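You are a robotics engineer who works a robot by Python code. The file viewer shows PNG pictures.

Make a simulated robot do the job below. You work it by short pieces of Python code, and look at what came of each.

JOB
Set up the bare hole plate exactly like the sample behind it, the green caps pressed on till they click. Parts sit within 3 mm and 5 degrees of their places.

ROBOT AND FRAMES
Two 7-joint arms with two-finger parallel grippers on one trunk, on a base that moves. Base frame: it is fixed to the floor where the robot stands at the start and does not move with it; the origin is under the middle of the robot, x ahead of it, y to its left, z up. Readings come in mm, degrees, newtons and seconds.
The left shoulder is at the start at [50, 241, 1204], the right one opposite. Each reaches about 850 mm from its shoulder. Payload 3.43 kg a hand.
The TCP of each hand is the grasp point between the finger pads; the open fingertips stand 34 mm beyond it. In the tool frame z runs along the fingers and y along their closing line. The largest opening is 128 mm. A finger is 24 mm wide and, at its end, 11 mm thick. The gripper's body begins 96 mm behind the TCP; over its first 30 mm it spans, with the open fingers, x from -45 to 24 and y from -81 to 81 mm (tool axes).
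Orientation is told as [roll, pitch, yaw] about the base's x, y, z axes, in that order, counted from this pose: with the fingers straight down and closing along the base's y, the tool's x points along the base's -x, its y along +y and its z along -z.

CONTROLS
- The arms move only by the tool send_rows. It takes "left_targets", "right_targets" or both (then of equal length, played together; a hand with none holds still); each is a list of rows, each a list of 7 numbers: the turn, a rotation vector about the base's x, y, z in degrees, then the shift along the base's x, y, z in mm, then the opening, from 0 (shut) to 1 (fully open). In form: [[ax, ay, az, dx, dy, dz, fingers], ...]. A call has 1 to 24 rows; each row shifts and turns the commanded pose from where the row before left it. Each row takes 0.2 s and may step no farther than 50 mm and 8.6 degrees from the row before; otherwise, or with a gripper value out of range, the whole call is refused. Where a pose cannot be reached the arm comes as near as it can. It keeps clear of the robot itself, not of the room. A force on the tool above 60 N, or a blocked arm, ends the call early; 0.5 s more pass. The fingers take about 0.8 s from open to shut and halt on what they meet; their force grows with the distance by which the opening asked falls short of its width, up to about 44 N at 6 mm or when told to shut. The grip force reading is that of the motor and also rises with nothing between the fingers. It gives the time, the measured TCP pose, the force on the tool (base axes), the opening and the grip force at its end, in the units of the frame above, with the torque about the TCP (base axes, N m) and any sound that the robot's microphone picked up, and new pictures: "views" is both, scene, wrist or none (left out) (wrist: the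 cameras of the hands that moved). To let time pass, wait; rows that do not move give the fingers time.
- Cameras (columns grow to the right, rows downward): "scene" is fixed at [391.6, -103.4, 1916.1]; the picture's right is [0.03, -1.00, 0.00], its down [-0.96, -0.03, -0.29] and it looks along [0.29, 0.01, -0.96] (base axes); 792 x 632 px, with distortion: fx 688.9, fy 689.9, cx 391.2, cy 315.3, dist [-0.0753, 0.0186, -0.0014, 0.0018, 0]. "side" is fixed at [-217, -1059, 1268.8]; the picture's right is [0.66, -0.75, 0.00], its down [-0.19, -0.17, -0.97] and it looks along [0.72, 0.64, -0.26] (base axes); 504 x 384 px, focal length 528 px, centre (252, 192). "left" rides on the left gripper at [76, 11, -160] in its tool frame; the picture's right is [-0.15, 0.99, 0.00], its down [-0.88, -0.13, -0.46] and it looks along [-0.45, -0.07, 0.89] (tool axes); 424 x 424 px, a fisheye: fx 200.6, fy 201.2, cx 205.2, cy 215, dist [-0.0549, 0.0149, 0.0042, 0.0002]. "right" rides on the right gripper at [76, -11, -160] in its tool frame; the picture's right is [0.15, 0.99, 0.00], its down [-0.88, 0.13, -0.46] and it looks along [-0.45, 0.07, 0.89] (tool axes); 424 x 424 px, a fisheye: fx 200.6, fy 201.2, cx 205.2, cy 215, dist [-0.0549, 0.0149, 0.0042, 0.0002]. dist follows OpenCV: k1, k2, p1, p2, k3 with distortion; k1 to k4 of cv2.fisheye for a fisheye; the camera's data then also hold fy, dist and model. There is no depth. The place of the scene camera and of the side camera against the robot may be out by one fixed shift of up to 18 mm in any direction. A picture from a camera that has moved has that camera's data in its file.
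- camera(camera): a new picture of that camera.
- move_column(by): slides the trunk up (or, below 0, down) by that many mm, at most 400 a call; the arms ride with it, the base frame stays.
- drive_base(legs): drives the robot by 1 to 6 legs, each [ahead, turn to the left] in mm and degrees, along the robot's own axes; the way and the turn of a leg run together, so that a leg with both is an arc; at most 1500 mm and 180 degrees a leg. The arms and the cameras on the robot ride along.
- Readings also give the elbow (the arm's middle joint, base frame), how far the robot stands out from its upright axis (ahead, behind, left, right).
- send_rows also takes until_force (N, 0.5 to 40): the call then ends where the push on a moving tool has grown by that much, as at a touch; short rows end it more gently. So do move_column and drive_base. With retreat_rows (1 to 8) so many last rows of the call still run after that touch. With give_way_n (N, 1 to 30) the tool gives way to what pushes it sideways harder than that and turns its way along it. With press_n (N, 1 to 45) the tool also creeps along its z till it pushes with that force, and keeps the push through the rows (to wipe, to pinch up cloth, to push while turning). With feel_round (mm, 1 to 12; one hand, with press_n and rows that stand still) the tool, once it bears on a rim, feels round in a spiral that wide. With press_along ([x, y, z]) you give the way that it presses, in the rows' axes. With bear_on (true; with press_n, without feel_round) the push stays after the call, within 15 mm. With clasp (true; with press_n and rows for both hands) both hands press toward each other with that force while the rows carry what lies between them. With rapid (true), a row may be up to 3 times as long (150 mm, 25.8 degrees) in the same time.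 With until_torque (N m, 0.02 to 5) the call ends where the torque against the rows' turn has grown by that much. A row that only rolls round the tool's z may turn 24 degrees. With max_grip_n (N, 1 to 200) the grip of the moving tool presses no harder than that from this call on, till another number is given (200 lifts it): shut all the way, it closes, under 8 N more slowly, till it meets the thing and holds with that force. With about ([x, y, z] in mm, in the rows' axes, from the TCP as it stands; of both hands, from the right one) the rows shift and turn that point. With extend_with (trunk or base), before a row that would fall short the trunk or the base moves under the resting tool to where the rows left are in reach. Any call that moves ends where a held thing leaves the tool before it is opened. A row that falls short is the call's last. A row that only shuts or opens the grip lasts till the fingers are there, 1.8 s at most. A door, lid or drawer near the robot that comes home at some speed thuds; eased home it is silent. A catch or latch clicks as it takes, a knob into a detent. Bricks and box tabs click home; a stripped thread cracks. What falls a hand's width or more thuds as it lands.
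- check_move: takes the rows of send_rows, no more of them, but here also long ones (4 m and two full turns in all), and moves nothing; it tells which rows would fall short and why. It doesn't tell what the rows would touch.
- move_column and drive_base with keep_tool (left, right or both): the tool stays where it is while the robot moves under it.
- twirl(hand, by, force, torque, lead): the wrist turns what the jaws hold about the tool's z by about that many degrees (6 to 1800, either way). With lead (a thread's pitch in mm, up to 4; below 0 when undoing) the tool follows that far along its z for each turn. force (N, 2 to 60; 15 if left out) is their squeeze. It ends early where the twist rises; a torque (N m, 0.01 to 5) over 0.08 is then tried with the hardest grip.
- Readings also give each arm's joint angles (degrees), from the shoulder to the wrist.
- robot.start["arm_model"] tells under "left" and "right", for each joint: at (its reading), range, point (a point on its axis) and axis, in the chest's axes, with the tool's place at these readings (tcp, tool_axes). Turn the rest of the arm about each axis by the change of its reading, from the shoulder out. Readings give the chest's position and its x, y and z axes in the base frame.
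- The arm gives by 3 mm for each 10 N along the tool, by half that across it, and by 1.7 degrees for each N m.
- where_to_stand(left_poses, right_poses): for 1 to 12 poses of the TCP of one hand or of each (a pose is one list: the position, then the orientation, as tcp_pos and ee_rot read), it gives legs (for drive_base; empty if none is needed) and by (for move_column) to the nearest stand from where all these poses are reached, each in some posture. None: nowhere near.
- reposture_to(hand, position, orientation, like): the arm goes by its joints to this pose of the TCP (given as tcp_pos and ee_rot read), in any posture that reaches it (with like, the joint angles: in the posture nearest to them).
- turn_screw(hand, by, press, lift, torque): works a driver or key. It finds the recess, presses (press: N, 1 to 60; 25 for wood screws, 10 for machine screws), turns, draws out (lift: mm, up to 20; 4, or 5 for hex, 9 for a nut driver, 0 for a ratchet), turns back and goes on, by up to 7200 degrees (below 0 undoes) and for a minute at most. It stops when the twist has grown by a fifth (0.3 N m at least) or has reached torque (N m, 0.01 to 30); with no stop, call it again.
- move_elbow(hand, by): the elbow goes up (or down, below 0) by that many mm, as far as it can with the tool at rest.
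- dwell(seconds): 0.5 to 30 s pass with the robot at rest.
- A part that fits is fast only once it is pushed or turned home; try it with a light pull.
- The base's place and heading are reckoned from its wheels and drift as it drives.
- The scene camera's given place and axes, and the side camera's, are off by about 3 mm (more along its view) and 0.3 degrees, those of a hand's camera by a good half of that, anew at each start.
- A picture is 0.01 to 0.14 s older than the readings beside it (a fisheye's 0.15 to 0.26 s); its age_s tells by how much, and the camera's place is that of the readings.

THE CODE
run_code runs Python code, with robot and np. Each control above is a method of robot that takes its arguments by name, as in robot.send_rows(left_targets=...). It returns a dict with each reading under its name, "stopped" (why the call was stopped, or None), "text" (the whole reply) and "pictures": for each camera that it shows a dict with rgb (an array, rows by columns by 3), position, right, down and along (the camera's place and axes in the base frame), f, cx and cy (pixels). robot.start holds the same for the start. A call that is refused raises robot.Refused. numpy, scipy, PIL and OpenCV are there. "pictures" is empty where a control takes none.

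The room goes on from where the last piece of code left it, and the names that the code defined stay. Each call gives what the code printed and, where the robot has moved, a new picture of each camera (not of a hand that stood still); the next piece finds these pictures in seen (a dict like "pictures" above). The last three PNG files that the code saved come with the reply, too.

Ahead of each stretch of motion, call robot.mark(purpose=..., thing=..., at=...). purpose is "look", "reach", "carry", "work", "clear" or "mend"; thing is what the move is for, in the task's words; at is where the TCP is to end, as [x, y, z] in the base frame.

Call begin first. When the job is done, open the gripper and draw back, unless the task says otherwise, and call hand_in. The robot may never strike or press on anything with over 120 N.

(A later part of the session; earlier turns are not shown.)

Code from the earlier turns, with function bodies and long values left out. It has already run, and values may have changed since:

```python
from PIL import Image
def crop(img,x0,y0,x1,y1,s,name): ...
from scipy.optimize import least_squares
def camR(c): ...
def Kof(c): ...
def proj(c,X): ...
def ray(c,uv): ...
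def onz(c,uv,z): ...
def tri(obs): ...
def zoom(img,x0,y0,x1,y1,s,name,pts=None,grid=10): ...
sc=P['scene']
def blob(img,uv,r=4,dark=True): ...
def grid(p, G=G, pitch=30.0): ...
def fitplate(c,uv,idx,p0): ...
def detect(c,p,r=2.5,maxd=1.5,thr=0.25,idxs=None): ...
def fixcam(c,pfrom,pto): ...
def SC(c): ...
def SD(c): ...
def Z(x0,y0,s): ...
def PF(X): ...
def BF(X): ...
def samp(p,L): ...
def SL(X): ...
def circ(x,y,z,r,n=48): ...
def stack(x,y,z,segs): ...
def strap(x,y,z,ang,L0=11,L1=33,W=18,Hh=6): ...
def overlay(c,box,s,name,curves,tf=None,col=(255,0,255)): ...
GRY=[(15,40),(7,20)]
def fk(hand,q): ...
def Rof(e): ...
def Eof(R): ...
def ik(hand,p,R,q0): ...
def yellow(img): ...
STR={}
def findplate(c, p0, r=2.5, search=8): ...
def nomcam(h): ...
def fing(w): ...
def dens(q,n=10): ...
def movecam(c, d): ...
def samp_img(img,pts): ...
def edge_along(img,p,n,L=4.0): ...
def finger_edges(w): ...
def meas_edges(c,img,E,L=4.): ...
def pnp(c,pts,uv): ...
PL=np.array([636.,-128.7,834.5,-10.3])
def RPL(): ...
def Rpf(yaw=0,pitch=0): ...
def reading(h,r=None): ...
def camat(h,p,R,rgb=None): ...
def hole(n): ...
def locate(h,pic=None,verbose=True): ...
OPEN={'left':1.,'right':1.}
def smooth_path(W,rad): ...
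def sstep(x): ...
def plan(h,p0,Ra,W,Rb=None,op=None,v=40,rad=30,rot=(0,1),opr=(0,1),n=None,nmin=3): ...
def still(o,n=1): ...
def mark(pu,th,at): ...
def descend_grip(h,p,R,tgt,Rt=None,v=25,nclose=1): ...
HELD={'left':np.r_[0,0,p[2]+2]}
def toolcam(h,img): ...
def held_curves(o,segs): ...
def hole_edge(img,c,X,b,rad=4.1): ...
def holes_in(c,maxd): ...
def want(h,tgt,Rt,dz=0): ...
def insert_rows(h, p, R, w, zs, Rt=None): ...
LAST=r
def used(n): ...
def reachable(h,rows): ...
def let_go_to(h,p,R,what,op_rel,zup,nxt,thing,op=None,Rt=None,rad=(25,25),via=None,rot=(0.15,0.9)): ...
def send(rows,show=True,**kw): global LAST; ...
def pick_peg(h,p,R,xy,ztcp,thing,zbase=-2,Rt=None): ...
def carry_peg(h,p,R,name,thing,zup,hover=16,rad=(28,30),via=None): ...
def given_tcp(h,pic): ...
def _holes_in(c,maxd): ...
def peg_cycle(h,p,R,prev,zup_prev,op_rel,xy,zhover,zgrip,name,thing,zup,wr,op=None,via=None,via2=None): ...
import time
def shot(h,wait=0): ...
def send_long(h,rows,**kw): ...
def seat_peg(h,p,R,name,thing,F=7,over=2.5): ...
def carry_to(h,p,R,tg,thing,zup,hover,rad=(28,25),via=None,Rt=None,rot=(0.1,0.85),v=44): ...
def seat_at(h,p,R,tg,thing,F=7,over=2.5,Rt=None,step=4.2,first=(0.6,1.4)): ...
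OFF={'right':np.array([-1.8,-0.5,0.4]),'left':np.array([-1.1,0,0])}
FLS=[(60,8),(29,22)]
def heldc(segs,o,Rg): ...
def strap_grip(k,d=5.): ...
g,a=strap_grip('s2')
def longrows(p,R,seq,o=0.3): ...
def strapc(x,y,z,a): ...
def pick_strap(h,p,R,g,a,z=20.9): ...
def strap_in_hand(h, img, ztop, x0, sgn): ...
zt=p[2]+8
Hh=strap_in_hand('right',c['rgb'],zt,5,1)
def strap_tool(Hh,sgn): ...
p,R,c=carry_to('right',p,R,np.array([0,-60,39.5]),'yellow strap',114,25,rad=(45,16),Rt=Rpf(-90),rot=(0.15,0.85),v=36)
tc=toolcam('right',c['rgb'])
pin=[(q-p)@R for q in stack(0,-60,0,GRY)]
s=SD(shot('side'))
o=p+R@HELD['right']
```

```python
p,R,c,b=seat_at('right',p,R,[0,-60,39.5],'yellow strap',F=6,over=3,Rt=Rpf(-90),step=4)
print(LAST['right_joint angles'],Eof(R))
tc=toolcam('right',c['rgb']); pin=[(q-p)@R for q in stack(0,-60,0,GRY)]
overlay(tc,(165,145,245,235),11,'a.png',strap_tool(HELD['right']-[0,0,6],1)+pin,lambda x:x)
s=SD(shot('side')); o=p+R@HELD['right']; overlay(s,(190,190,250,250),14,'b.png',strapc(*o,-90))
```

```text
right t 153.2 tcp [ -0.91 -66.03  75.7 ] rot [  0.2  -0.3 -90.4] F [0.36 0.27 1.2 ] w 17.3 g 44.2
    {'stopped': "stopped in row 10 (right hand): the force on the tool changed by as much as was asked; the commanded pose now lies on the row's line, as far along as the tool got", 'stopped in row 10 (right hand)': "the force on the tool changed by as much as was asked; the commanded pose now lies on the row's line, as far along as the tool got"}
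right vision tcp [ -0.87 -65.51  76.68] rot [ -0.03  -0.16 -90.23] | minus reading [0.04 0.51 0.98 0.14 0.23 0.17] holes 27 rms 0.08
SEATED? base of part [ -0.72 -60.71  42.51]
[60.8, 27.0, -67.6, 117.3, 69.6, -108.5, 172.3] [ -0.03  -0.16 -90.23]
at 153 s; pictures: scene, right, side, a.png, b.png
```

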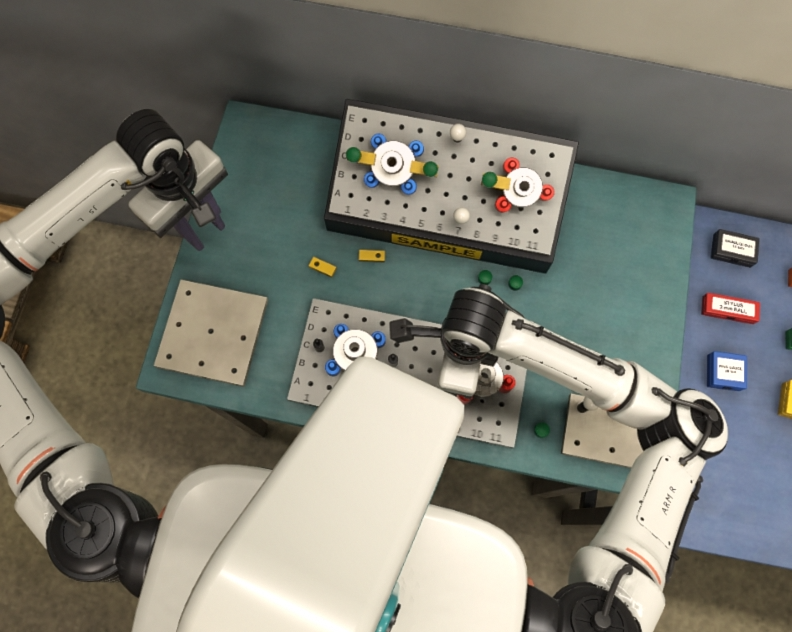

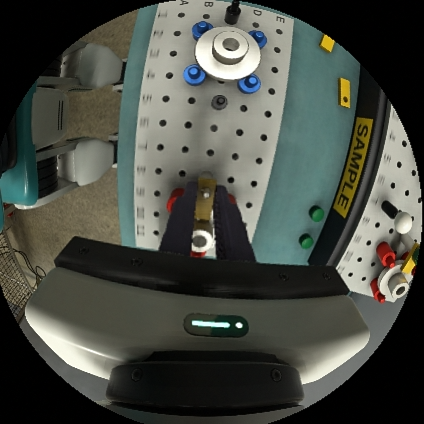

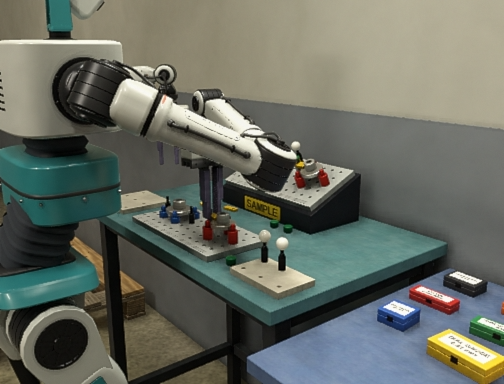

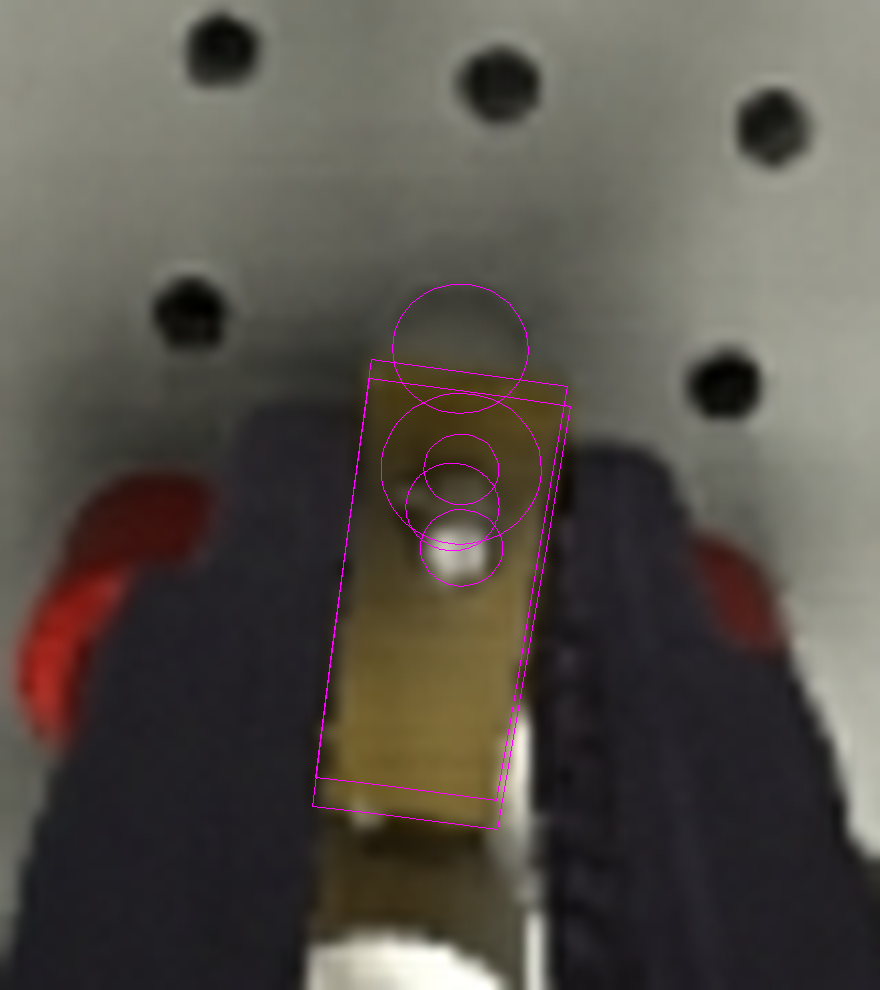

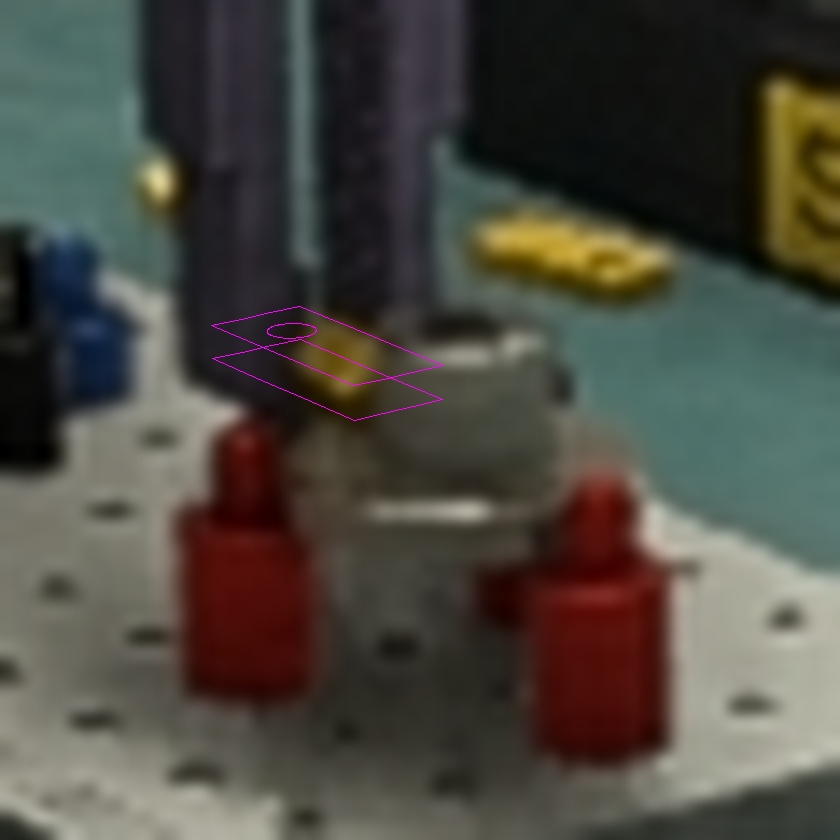

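```python
p,R,c=let_go_to('right',p,R,'yellow strap',27,122,[-56,-218.8,50],'green cap',op=38,Rt=Rpf(0),rad=(20,35),rot=(0.25,0.95))
CAP=[(23.5,14)]
overlay(c,(175,150,235,220),12,'a.png',stack(-56,-218.8,-14,CAP),lambda x:x)
s=SD(shot('side')); overlay(s,(190,190,250,250),14,'b.png',strapc(0,-60,42.3,-90))
s=SC(shot('scene')); overlay(s,(430,335,530,425),10,'c.png',strapc(0,-60,42.3,-90))
```

```text
right t 155.4 tcp [ -0.3  -67.14 109.7 ] rot [  0.2  -0.4 -90.4] F [ 0.42  0.48 -0.2 ] w 27.5 g 0.0
    {'right hand out of reach, approached as far as the arm can': 'row 6 (row 6: joint 6, 7 at its end (1 is at the shoulder); short by 11.0 mm and 0.0 degrees)'}
right t 156.2 tcp [ -0.22 -67.02 109.7 ] rot [  0.1  -0.4 -90.4] F [-0.33  0.14  0.4 ] w 38.3 g 0.0
right vision tcp [ -0.5  -66.57 109.49] rot [  0.    -0.11 -90.25] | minus reading [-0.28  0.44 -0.21  0.29  0.09  0.15] holes 25 rms 0.08
at 156 s; pictures: scene, right, side, a.png, b.png, c.png
```

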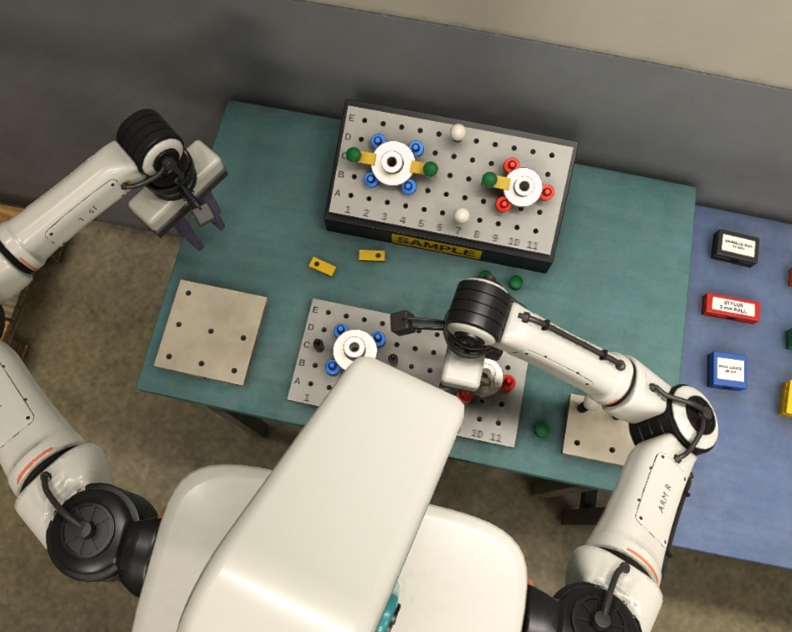

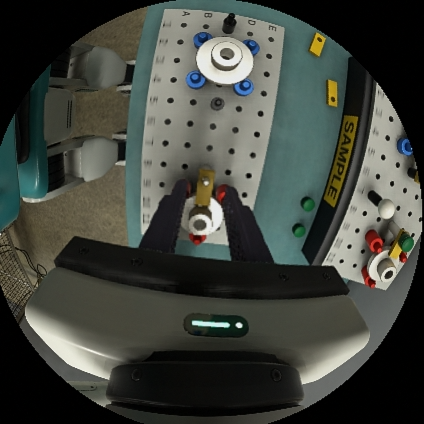

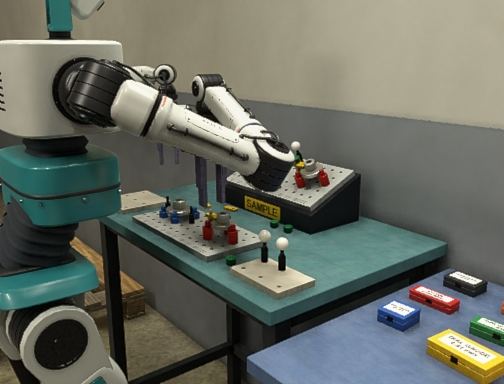

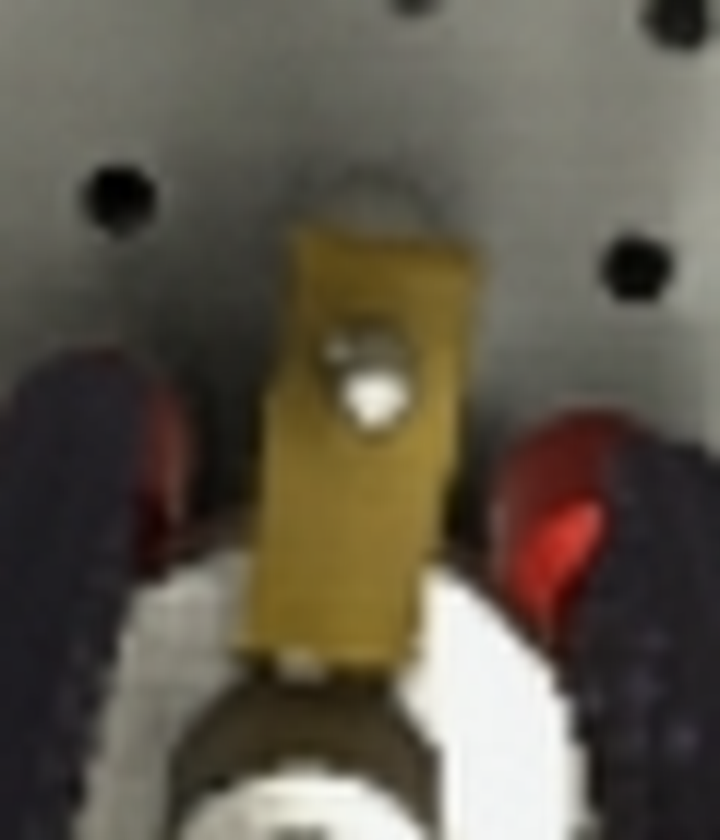

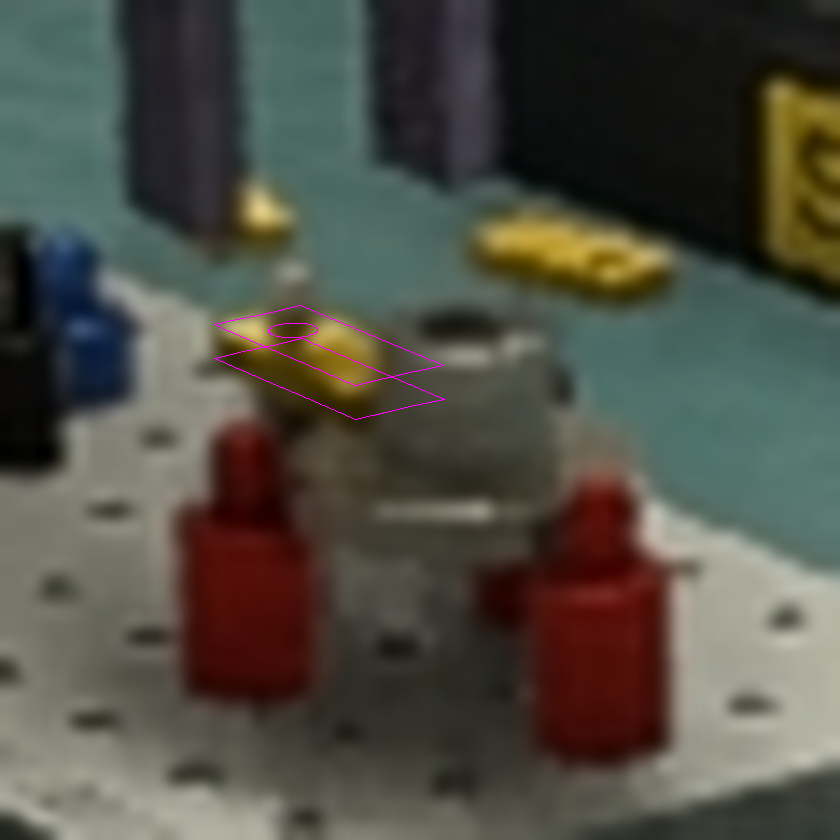

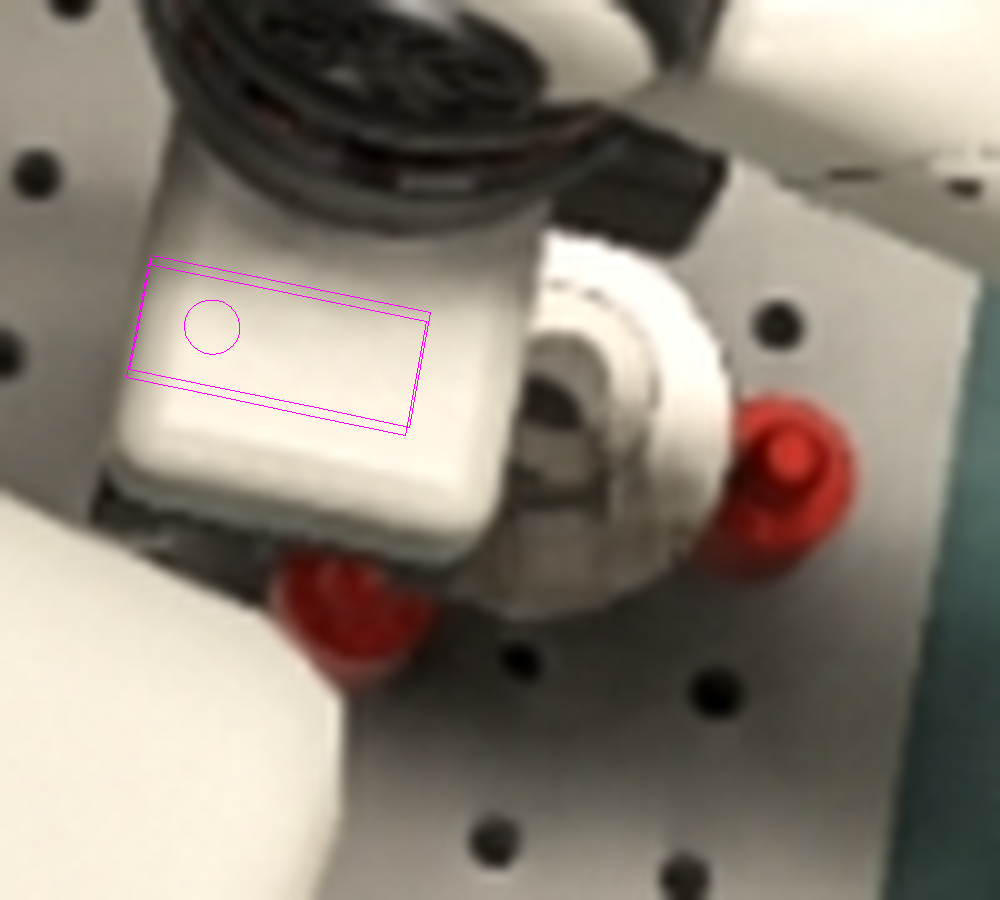

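```python
def send_long(h,rows,**kw):
    rows=rows+still(rows[-1][6]*128,2)
    if len(rows)in(25,26): chunks=[rows[:22],rows[22:]]
    else: chunks=[rows[k:k+24] for k in range(0,len(rows),24)]
    for ch in chunks:
        r=send({h:ch},**kw)
        if r['stopped'] or any('out of reach' in k for k in r): raise RuntimeError('move ended early')
    return r
overlay(c,(175,150,235,220),12,'a.png',strapc(0,-60,42.3,-90),lambda x:x)
nxt=[-56,-218.8,50]; mark('reach','green cap',nxt)
rows=plan('right',p,R,[[nxt[0],nxt[1],112],nxt],Rpf(0),38,rad=35,v=46,rot=(-0.08,0.85))
rows[0][:3]=list(np.array(rows[0][:3])+RPL()@np.array([0,0,90.25])-np.sum([q[:3] for q in rows],0))
print(np.round(np.array(rows)[:,2],1))
assert reachable('right',rows)
send_long('right',rows); p,R,c=locate('right'); pR,RR,cR=p,R,c
overlay(c,(175,150,235,220),12,'b.png',stack(-56,-218.8,-14,CAP),lambda x:x)
s=SC(shot('scene')); overlay(s,(430,335,530,425),10,'c.png',strapc(0,-60,42.3,-90))
```

```text
[5.2 4.7 5.8 6.7 7.4 7.8 8.1 8.  7.8 7.3 6.6 5.7 4.5 3.1 1.5 0.1 0.  0. ]
right t 160.3 tcp [ -53.48 -218.58   49.  ] rot [ 0.3  0.1 -0.2] F [ 0.14  0.33 -0.3 ] w 38.3 g 0.0
right vision tcp [ -56.74 -219.54   48.81] rot [0.31 0.05 0.08] | minus reading [-3.26 -0.96 -0.19  0.01 -0.05  0.28] holes 16 rms 0.04
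at 160 s; pictures: scene, right, side, a.png, b.png, c.png
```

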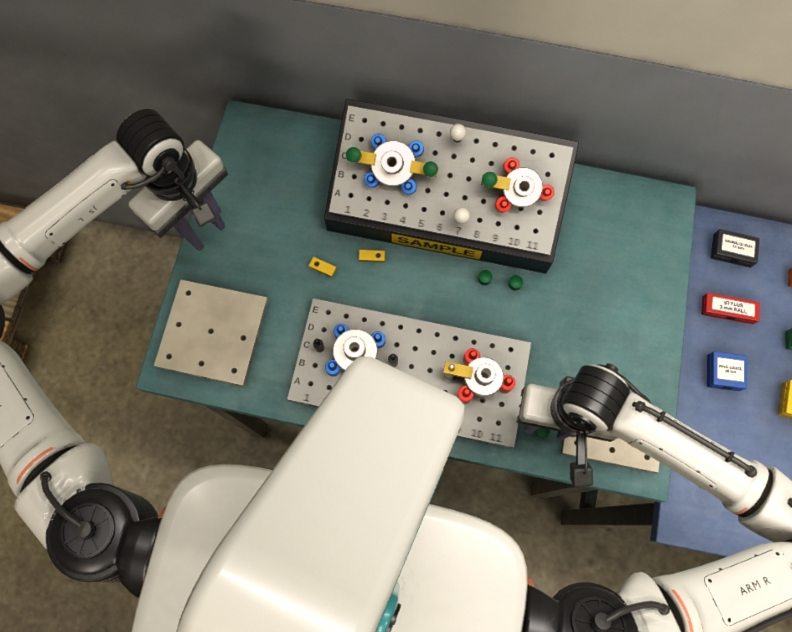

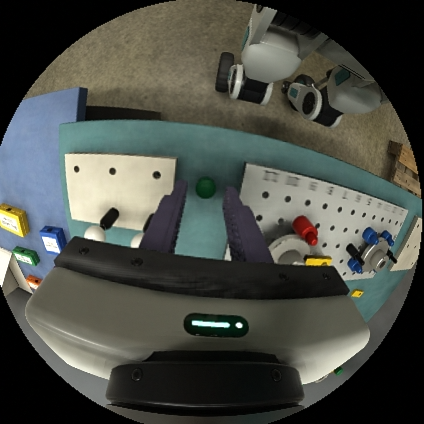

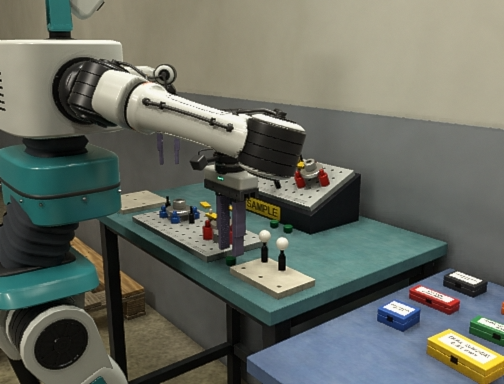

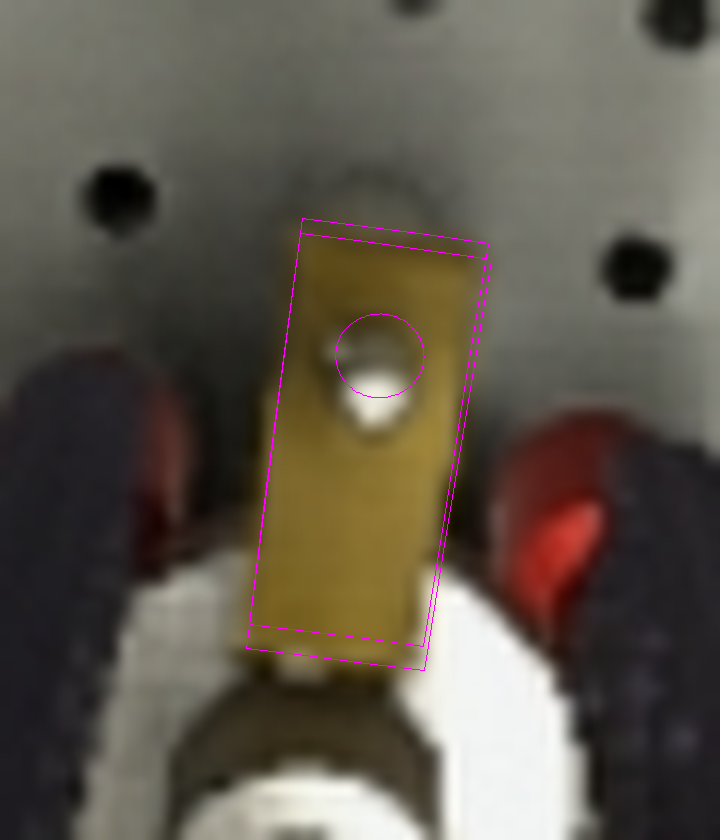

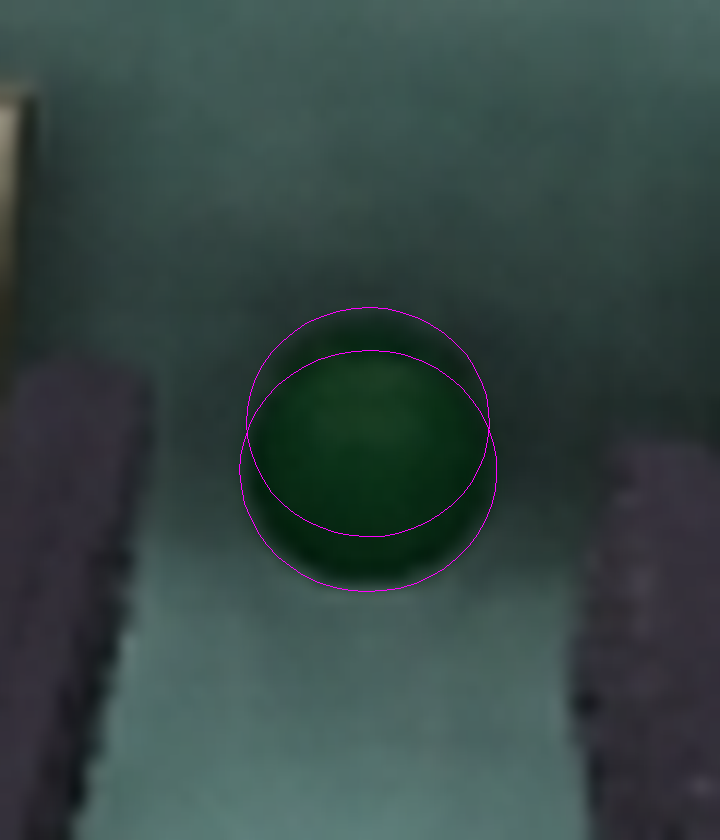

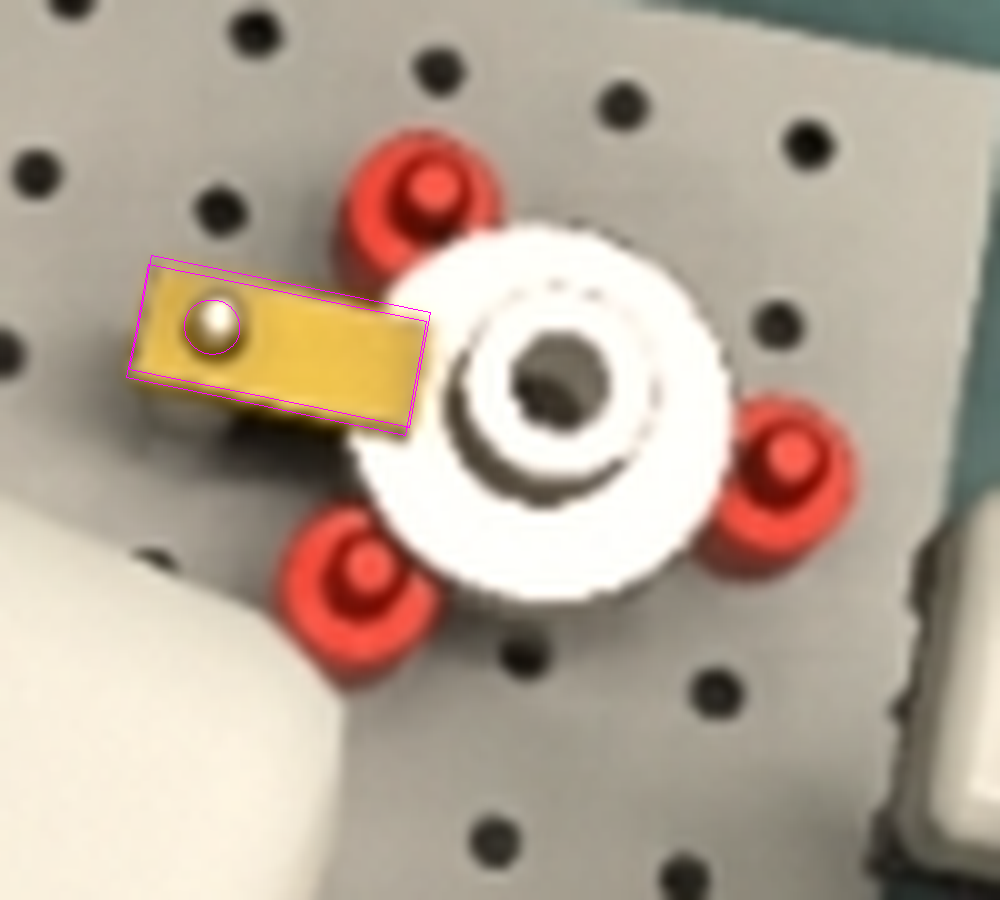

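```python
h='left'; p,R=reading(h); p=p+OFF[h]
g,a=strap_grip('s0'); ya=a+180; nxt=[g[0],g[1],44]; mark('reach','yellow strap',nxt)
rows=plan(h,p,R,[[g[0],g[1],85],nxt],Rpf(ya),34,rad=35,v=40)
assert reachable(h,rows)
send_long(h,rows); p,R,c=locate(h)
overlay(c,(165,130,245,220),11,'a.png',strapc(*STR['s0'][0],-14,a),lambda x:x)
```

```text
left t 162.4 tcp [138.31 182.98  43.1 ] rot [-0.3  0.  76.7] F [0.3  0.56 0.2 ] w 34.6 g 0.1
left vision tcp [138.43 182.76  42.64] rot [-0.45 -0.03 76.76] | minus reading [ 0.11 -0.22 -0.46 -0.   -0.15  0.06] holes 11 rms 0.05
at 162 s; pictures: scene, left, side, a.png
```

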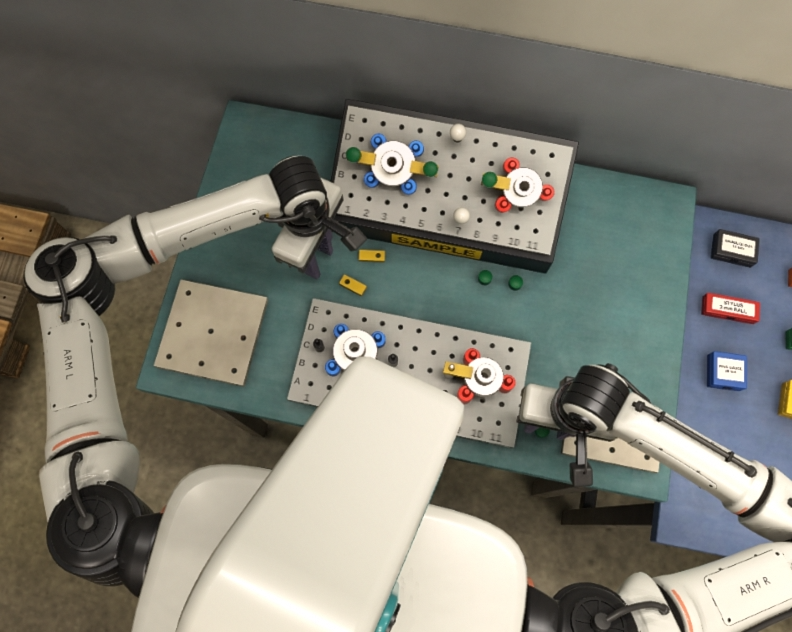

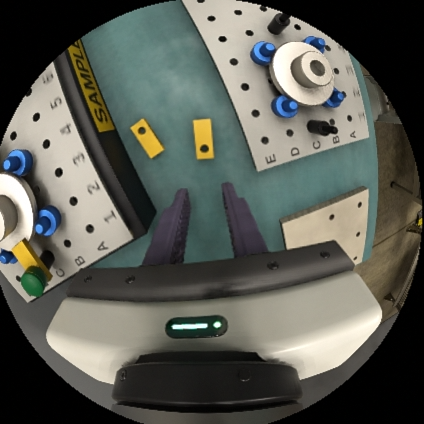

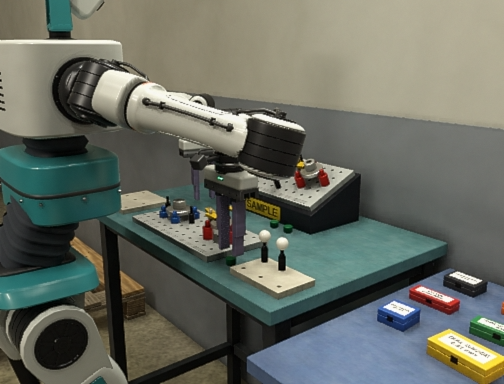

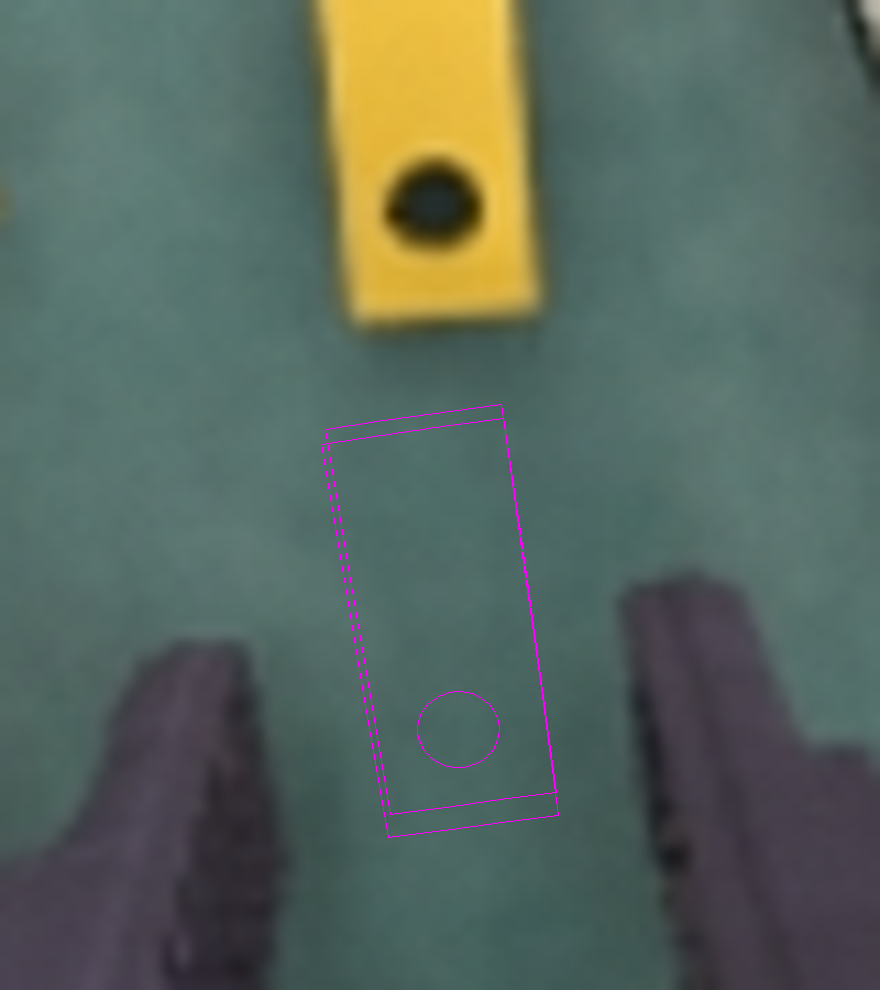

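```python
def fit_strap(c,x,y,a,zb=-14,tf=lambda q:q,L=3.0):
    v=np.array([x,y,a,0.])
    for it in range(4):
        E=[]
        def loc(v,q):
            t=np.radians(v[2]); q=np.atleast_2d(q); return np.atleast_2d(tf(np.c_[v[0]+q[:,0]*np.cos(t)-q[:,1]*np.sin(t),v[1]+q[:,0]*np.sin(t)+q[:,1]*np.cos(t),zb+q[:,2]]))
        Q=[([s,sg*9,6],[1,0,0],[0,sg,0]) for s in np.arange(-8,30,2.) for sg in(1,-1)]+[([e,s,6],[0,1,0],[np.sign(e),0,0]) for e in(-11,32) for s in np.arange(-6,6.1,1.5)]
        red=np.repeat(c['rgb'][...,:1],3,2); M=[]
        for q,t,o in Q:
            q=np.array(q,float); p0=proj(c,loc(v,q))[0]; tt=proj(c,loc(v,q+t))[0]-p0; tt/=np.linalg.norm(tt); n=np.array([tt[1],-tt[0]])
            if n@(proj(c,loc(v,q+o))[0]-p0)<0: n=-n
            e=edge_along(red,p0,n,L)
            if e is not None: M.append((q,p0+e*n,n))
        X=np.array([m[0] for m in M]);U=np.array([m[1] for m in M]);N=np.array([m[2] for m in M])
        rr=least_squares(lambda v:((proj(c,loc(v,X))-U)*N).sum(1)+v[3],v,loss='soft_l1',f_scale=0.2); v=rr.x
    print('strap',v,len(M),'rms %.2f'%np.std(rr.fun)); return v
zz=Z(165,130,11); hh=onz(c,zz(434,205),-8)[0]; nn=onz(c,(203.0,121),-8)[0]; a0=np.degrees(np.arctan2(*(nn-hh)[1::-1])); print(hh,a0)
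v0=fit_strap(c,hh[0],hh[1],a0)
v1=fit_strap(c,*STR['s1'][0],STR['s1'][1]); print(STR['s1'])
s=SC(shot('scene')); fit_strap(s,*v0[:3],tf=BF); fit_strap(s,*v1[:3],tf=BF)
overlay(c,(110,90,240,180),9,'a.png',strapc(v0[0],v0[1],-14,v0[2])+strapc(v1[0],v1[1],-14,v1[2]),lambda x:x)
d=np.abs(s['rgb'].astype(int)-sc['rgb']).max(2).clip(0,80)*3; Image.fromarray(d.astype(np.uint8)).resize((1188,948)).save('b.png')
zoom(c['rgb'],0,130,130,320,7,'c.png',grid=0)
```

```text
[122.71 138.49  -8.  ] -109.77686170801773
strap [ 122.72  138.68 -106.79   -0.03] 56 rms 0.08
strap [176.69  92.49  99.09  -0.01] 56 rms 0.07
(array([176.45,  92.49]), np.float64(98.87845131786506))
strap [ 121.86  137.36 -107.03   -0.02] 30 rms 0.11
strap [176.41  92.55  99.21   0.06] 50 rms 0.07
at 162 s; pictures: a.png, b.png, c.png
```

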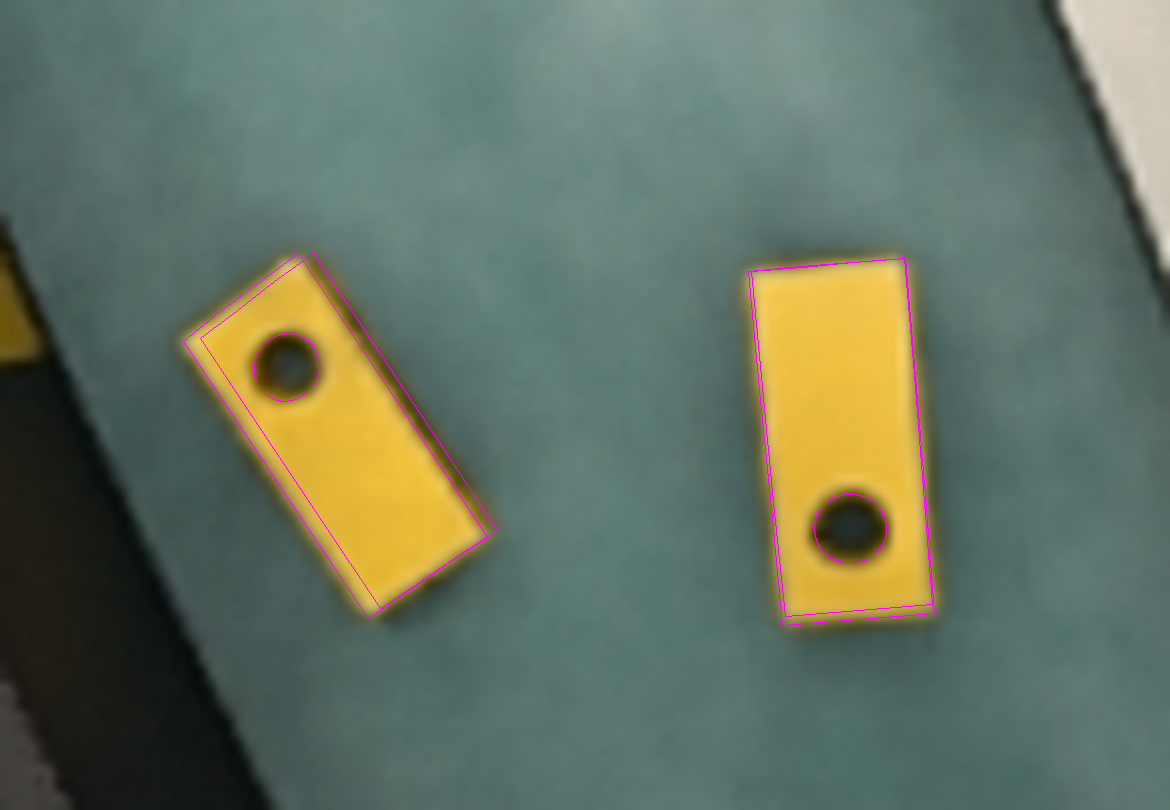

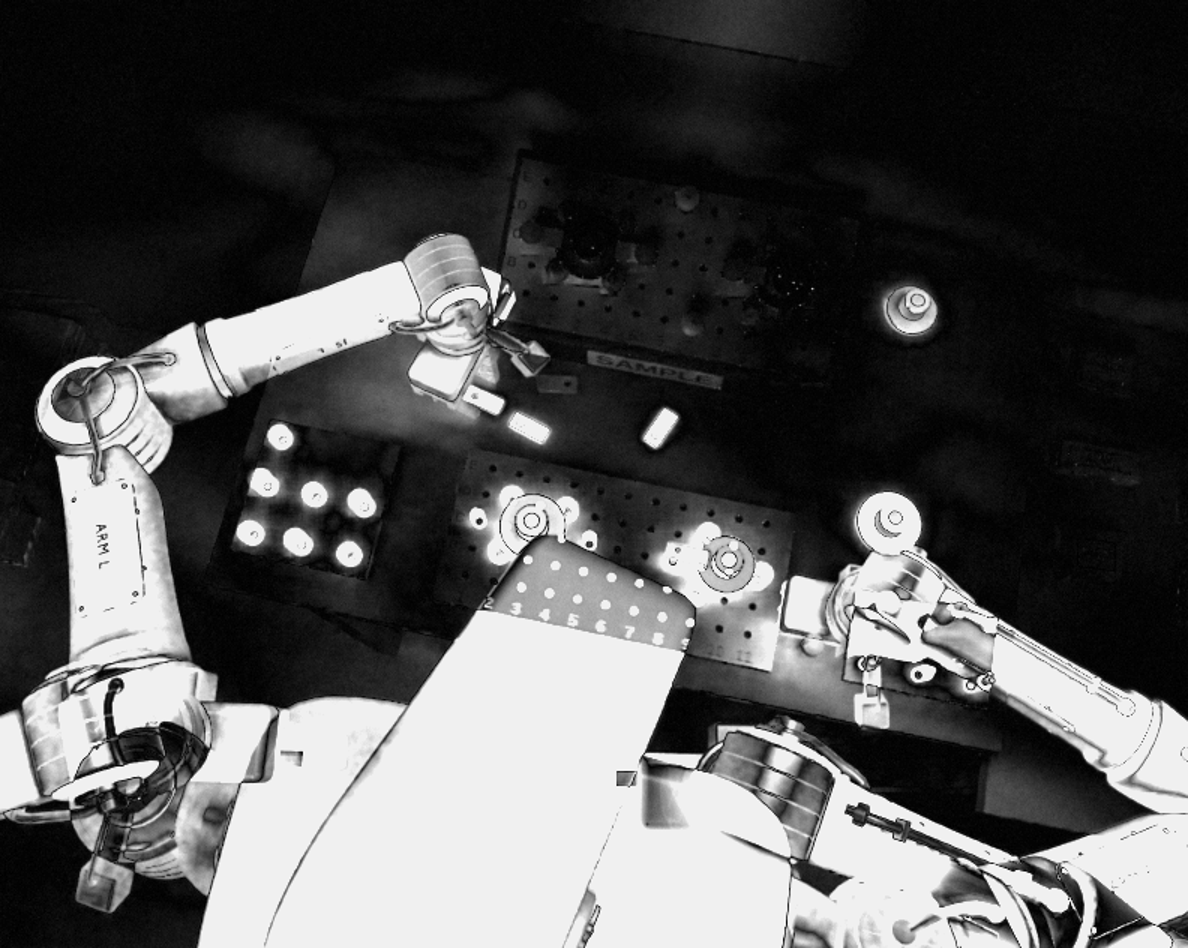

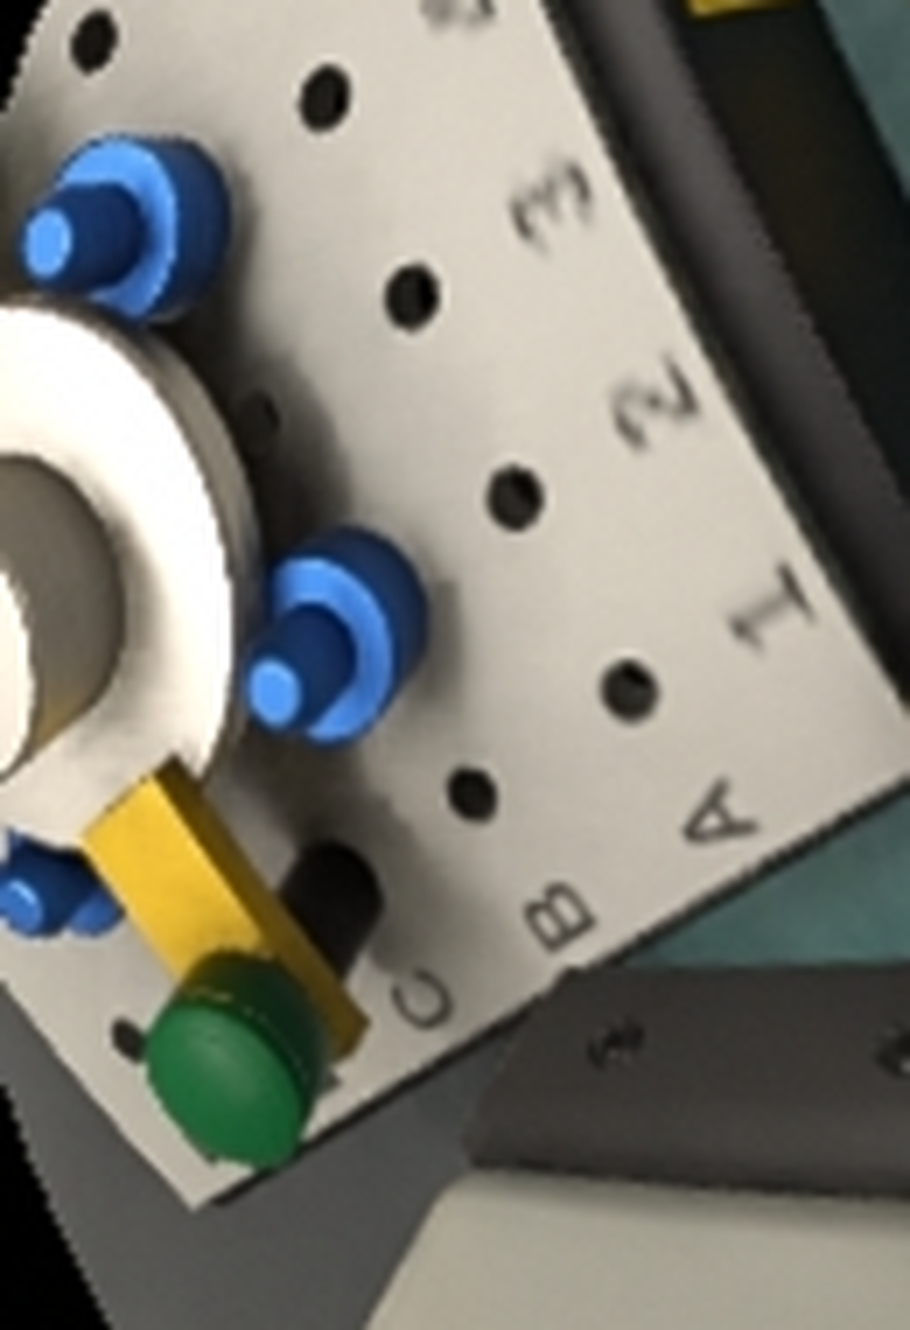

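```python
print('plate far corner',PF(onz(SC(sc),[[312.5,298.3],[530.5,341.8]],PL[2])))
STR['s0']=(np.array([121.9,137.4]),-107.0)
g,a=strap_grip('s0'); ya=a+180; nxt=[g[0],g[1],38]; mark('mend','yellow strap',nxt)
rows=plan(h,p,R,[[g[0],g[1],44],nxt],Rpf(ya),32,rad=25,v=22)
send_long(h,rows); p,R,c=locate(h)
v0=fit_strap(c,*STR['s0'][0],a)
overlay(c,(165,140,245,220),11,'a.png',strapc(v0[0],v0[1],-14,v0[2]),lambda x:x)
```

```text
plate far corner [[  77.41  179.96    0.  ]
 [  78.6  -179.79    0.  ]]
left t 163.7 tcp [119.77 133.47  39.7 ] rot [ 0.4 -0.3 73. ] F [-0.13 -0.43 -0.2 ] w 32.3 g 0.0
left vision tcp [119.29 132.48  39.55] rot [ 0.11 -0.37 73.06] | minus reading [-0.48 -0.99 -0.15 -0.02 -0.29  0.05] holes 21 rms 0.06
strap [ 388.18 1068.67  -78.76   24.81] 14 rms 0.33
at 164 s; pictures: scene, left, side, a.png
```

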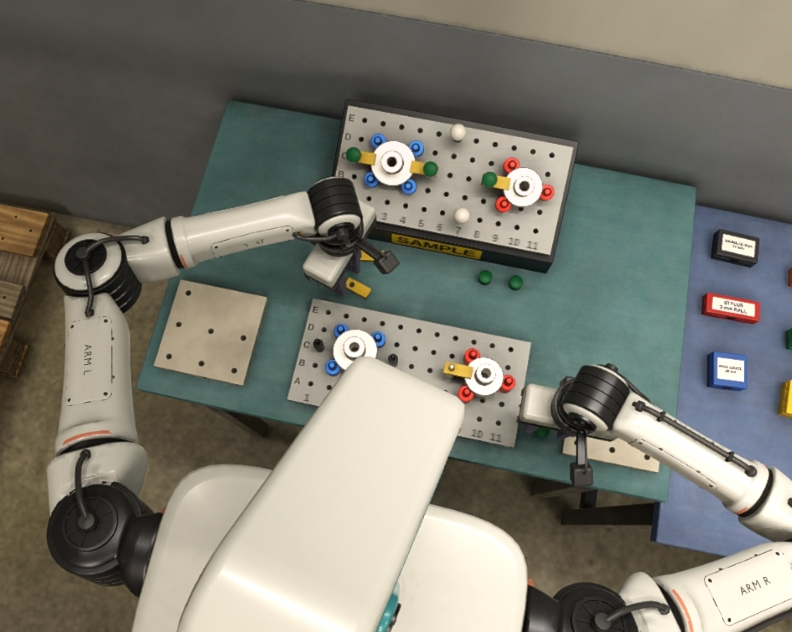

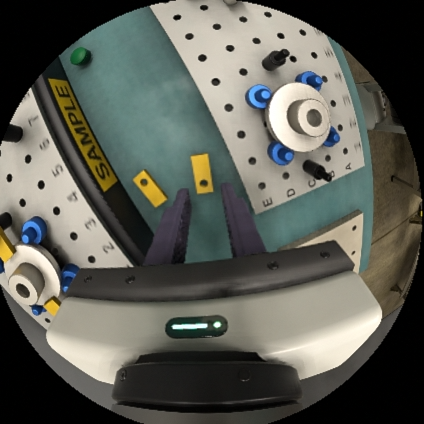

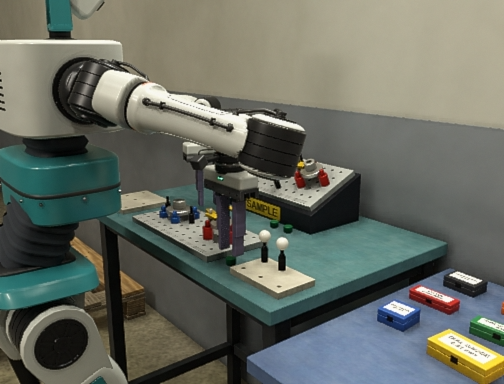

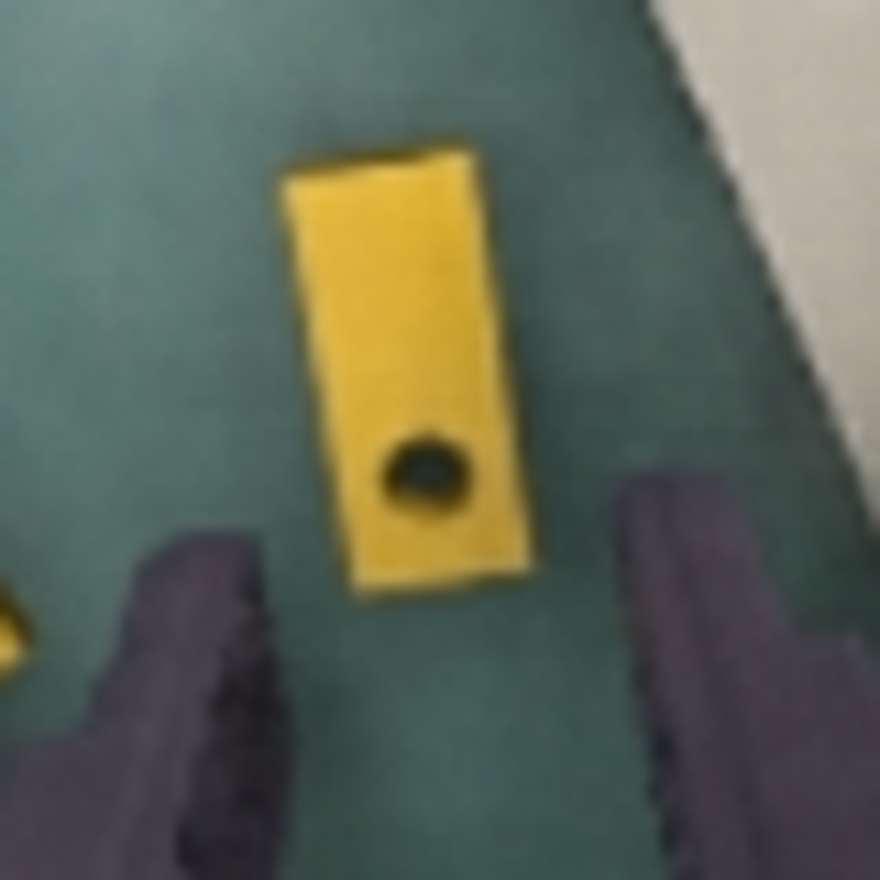

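```python
zz=Z(165,140,11); hh=onz(c,zz(428,478),-8)[0]; nn=onz(c,zz(378,165),-8)[0]; a0=np.degrees(np.arctan2(*(nn-hh)[1::-1])); print(hh,a0)
v0=fit_strap(c,hh[0],hh[1],a0)
for k in range(2):
    p2,R2,c2=locate(h,verbose=False); fit_strap(c2,*v0[:3])
    s=SC(shot('scene')); fit_strap(s,*v0[:3],tf=BF); time.sleep(0.5)
overlay(s,(330,265,390,310),14,'a.png',strapc(v0[0],v0[1],-14,v0[2]))
```

```text
[117.19 123.77  -8.  ] -106.96361430051975
strap [ 117.29  123.82 -106.94   -0.01] 56 rms 0.09
strap [ 117.3   123.83 -106.95   -0.01] 56 rms 0.08
strap [ 117.23  123.77 -107.22   -0.02] 47 rms 0.16
strap [ 117.3   123.83 -106.94   -0.01] 56 rms 0.09
strap [ 117.23  123.78 -107.23   -0.02] 47 rms 0.16
at 164 s; pictures: a.png
```

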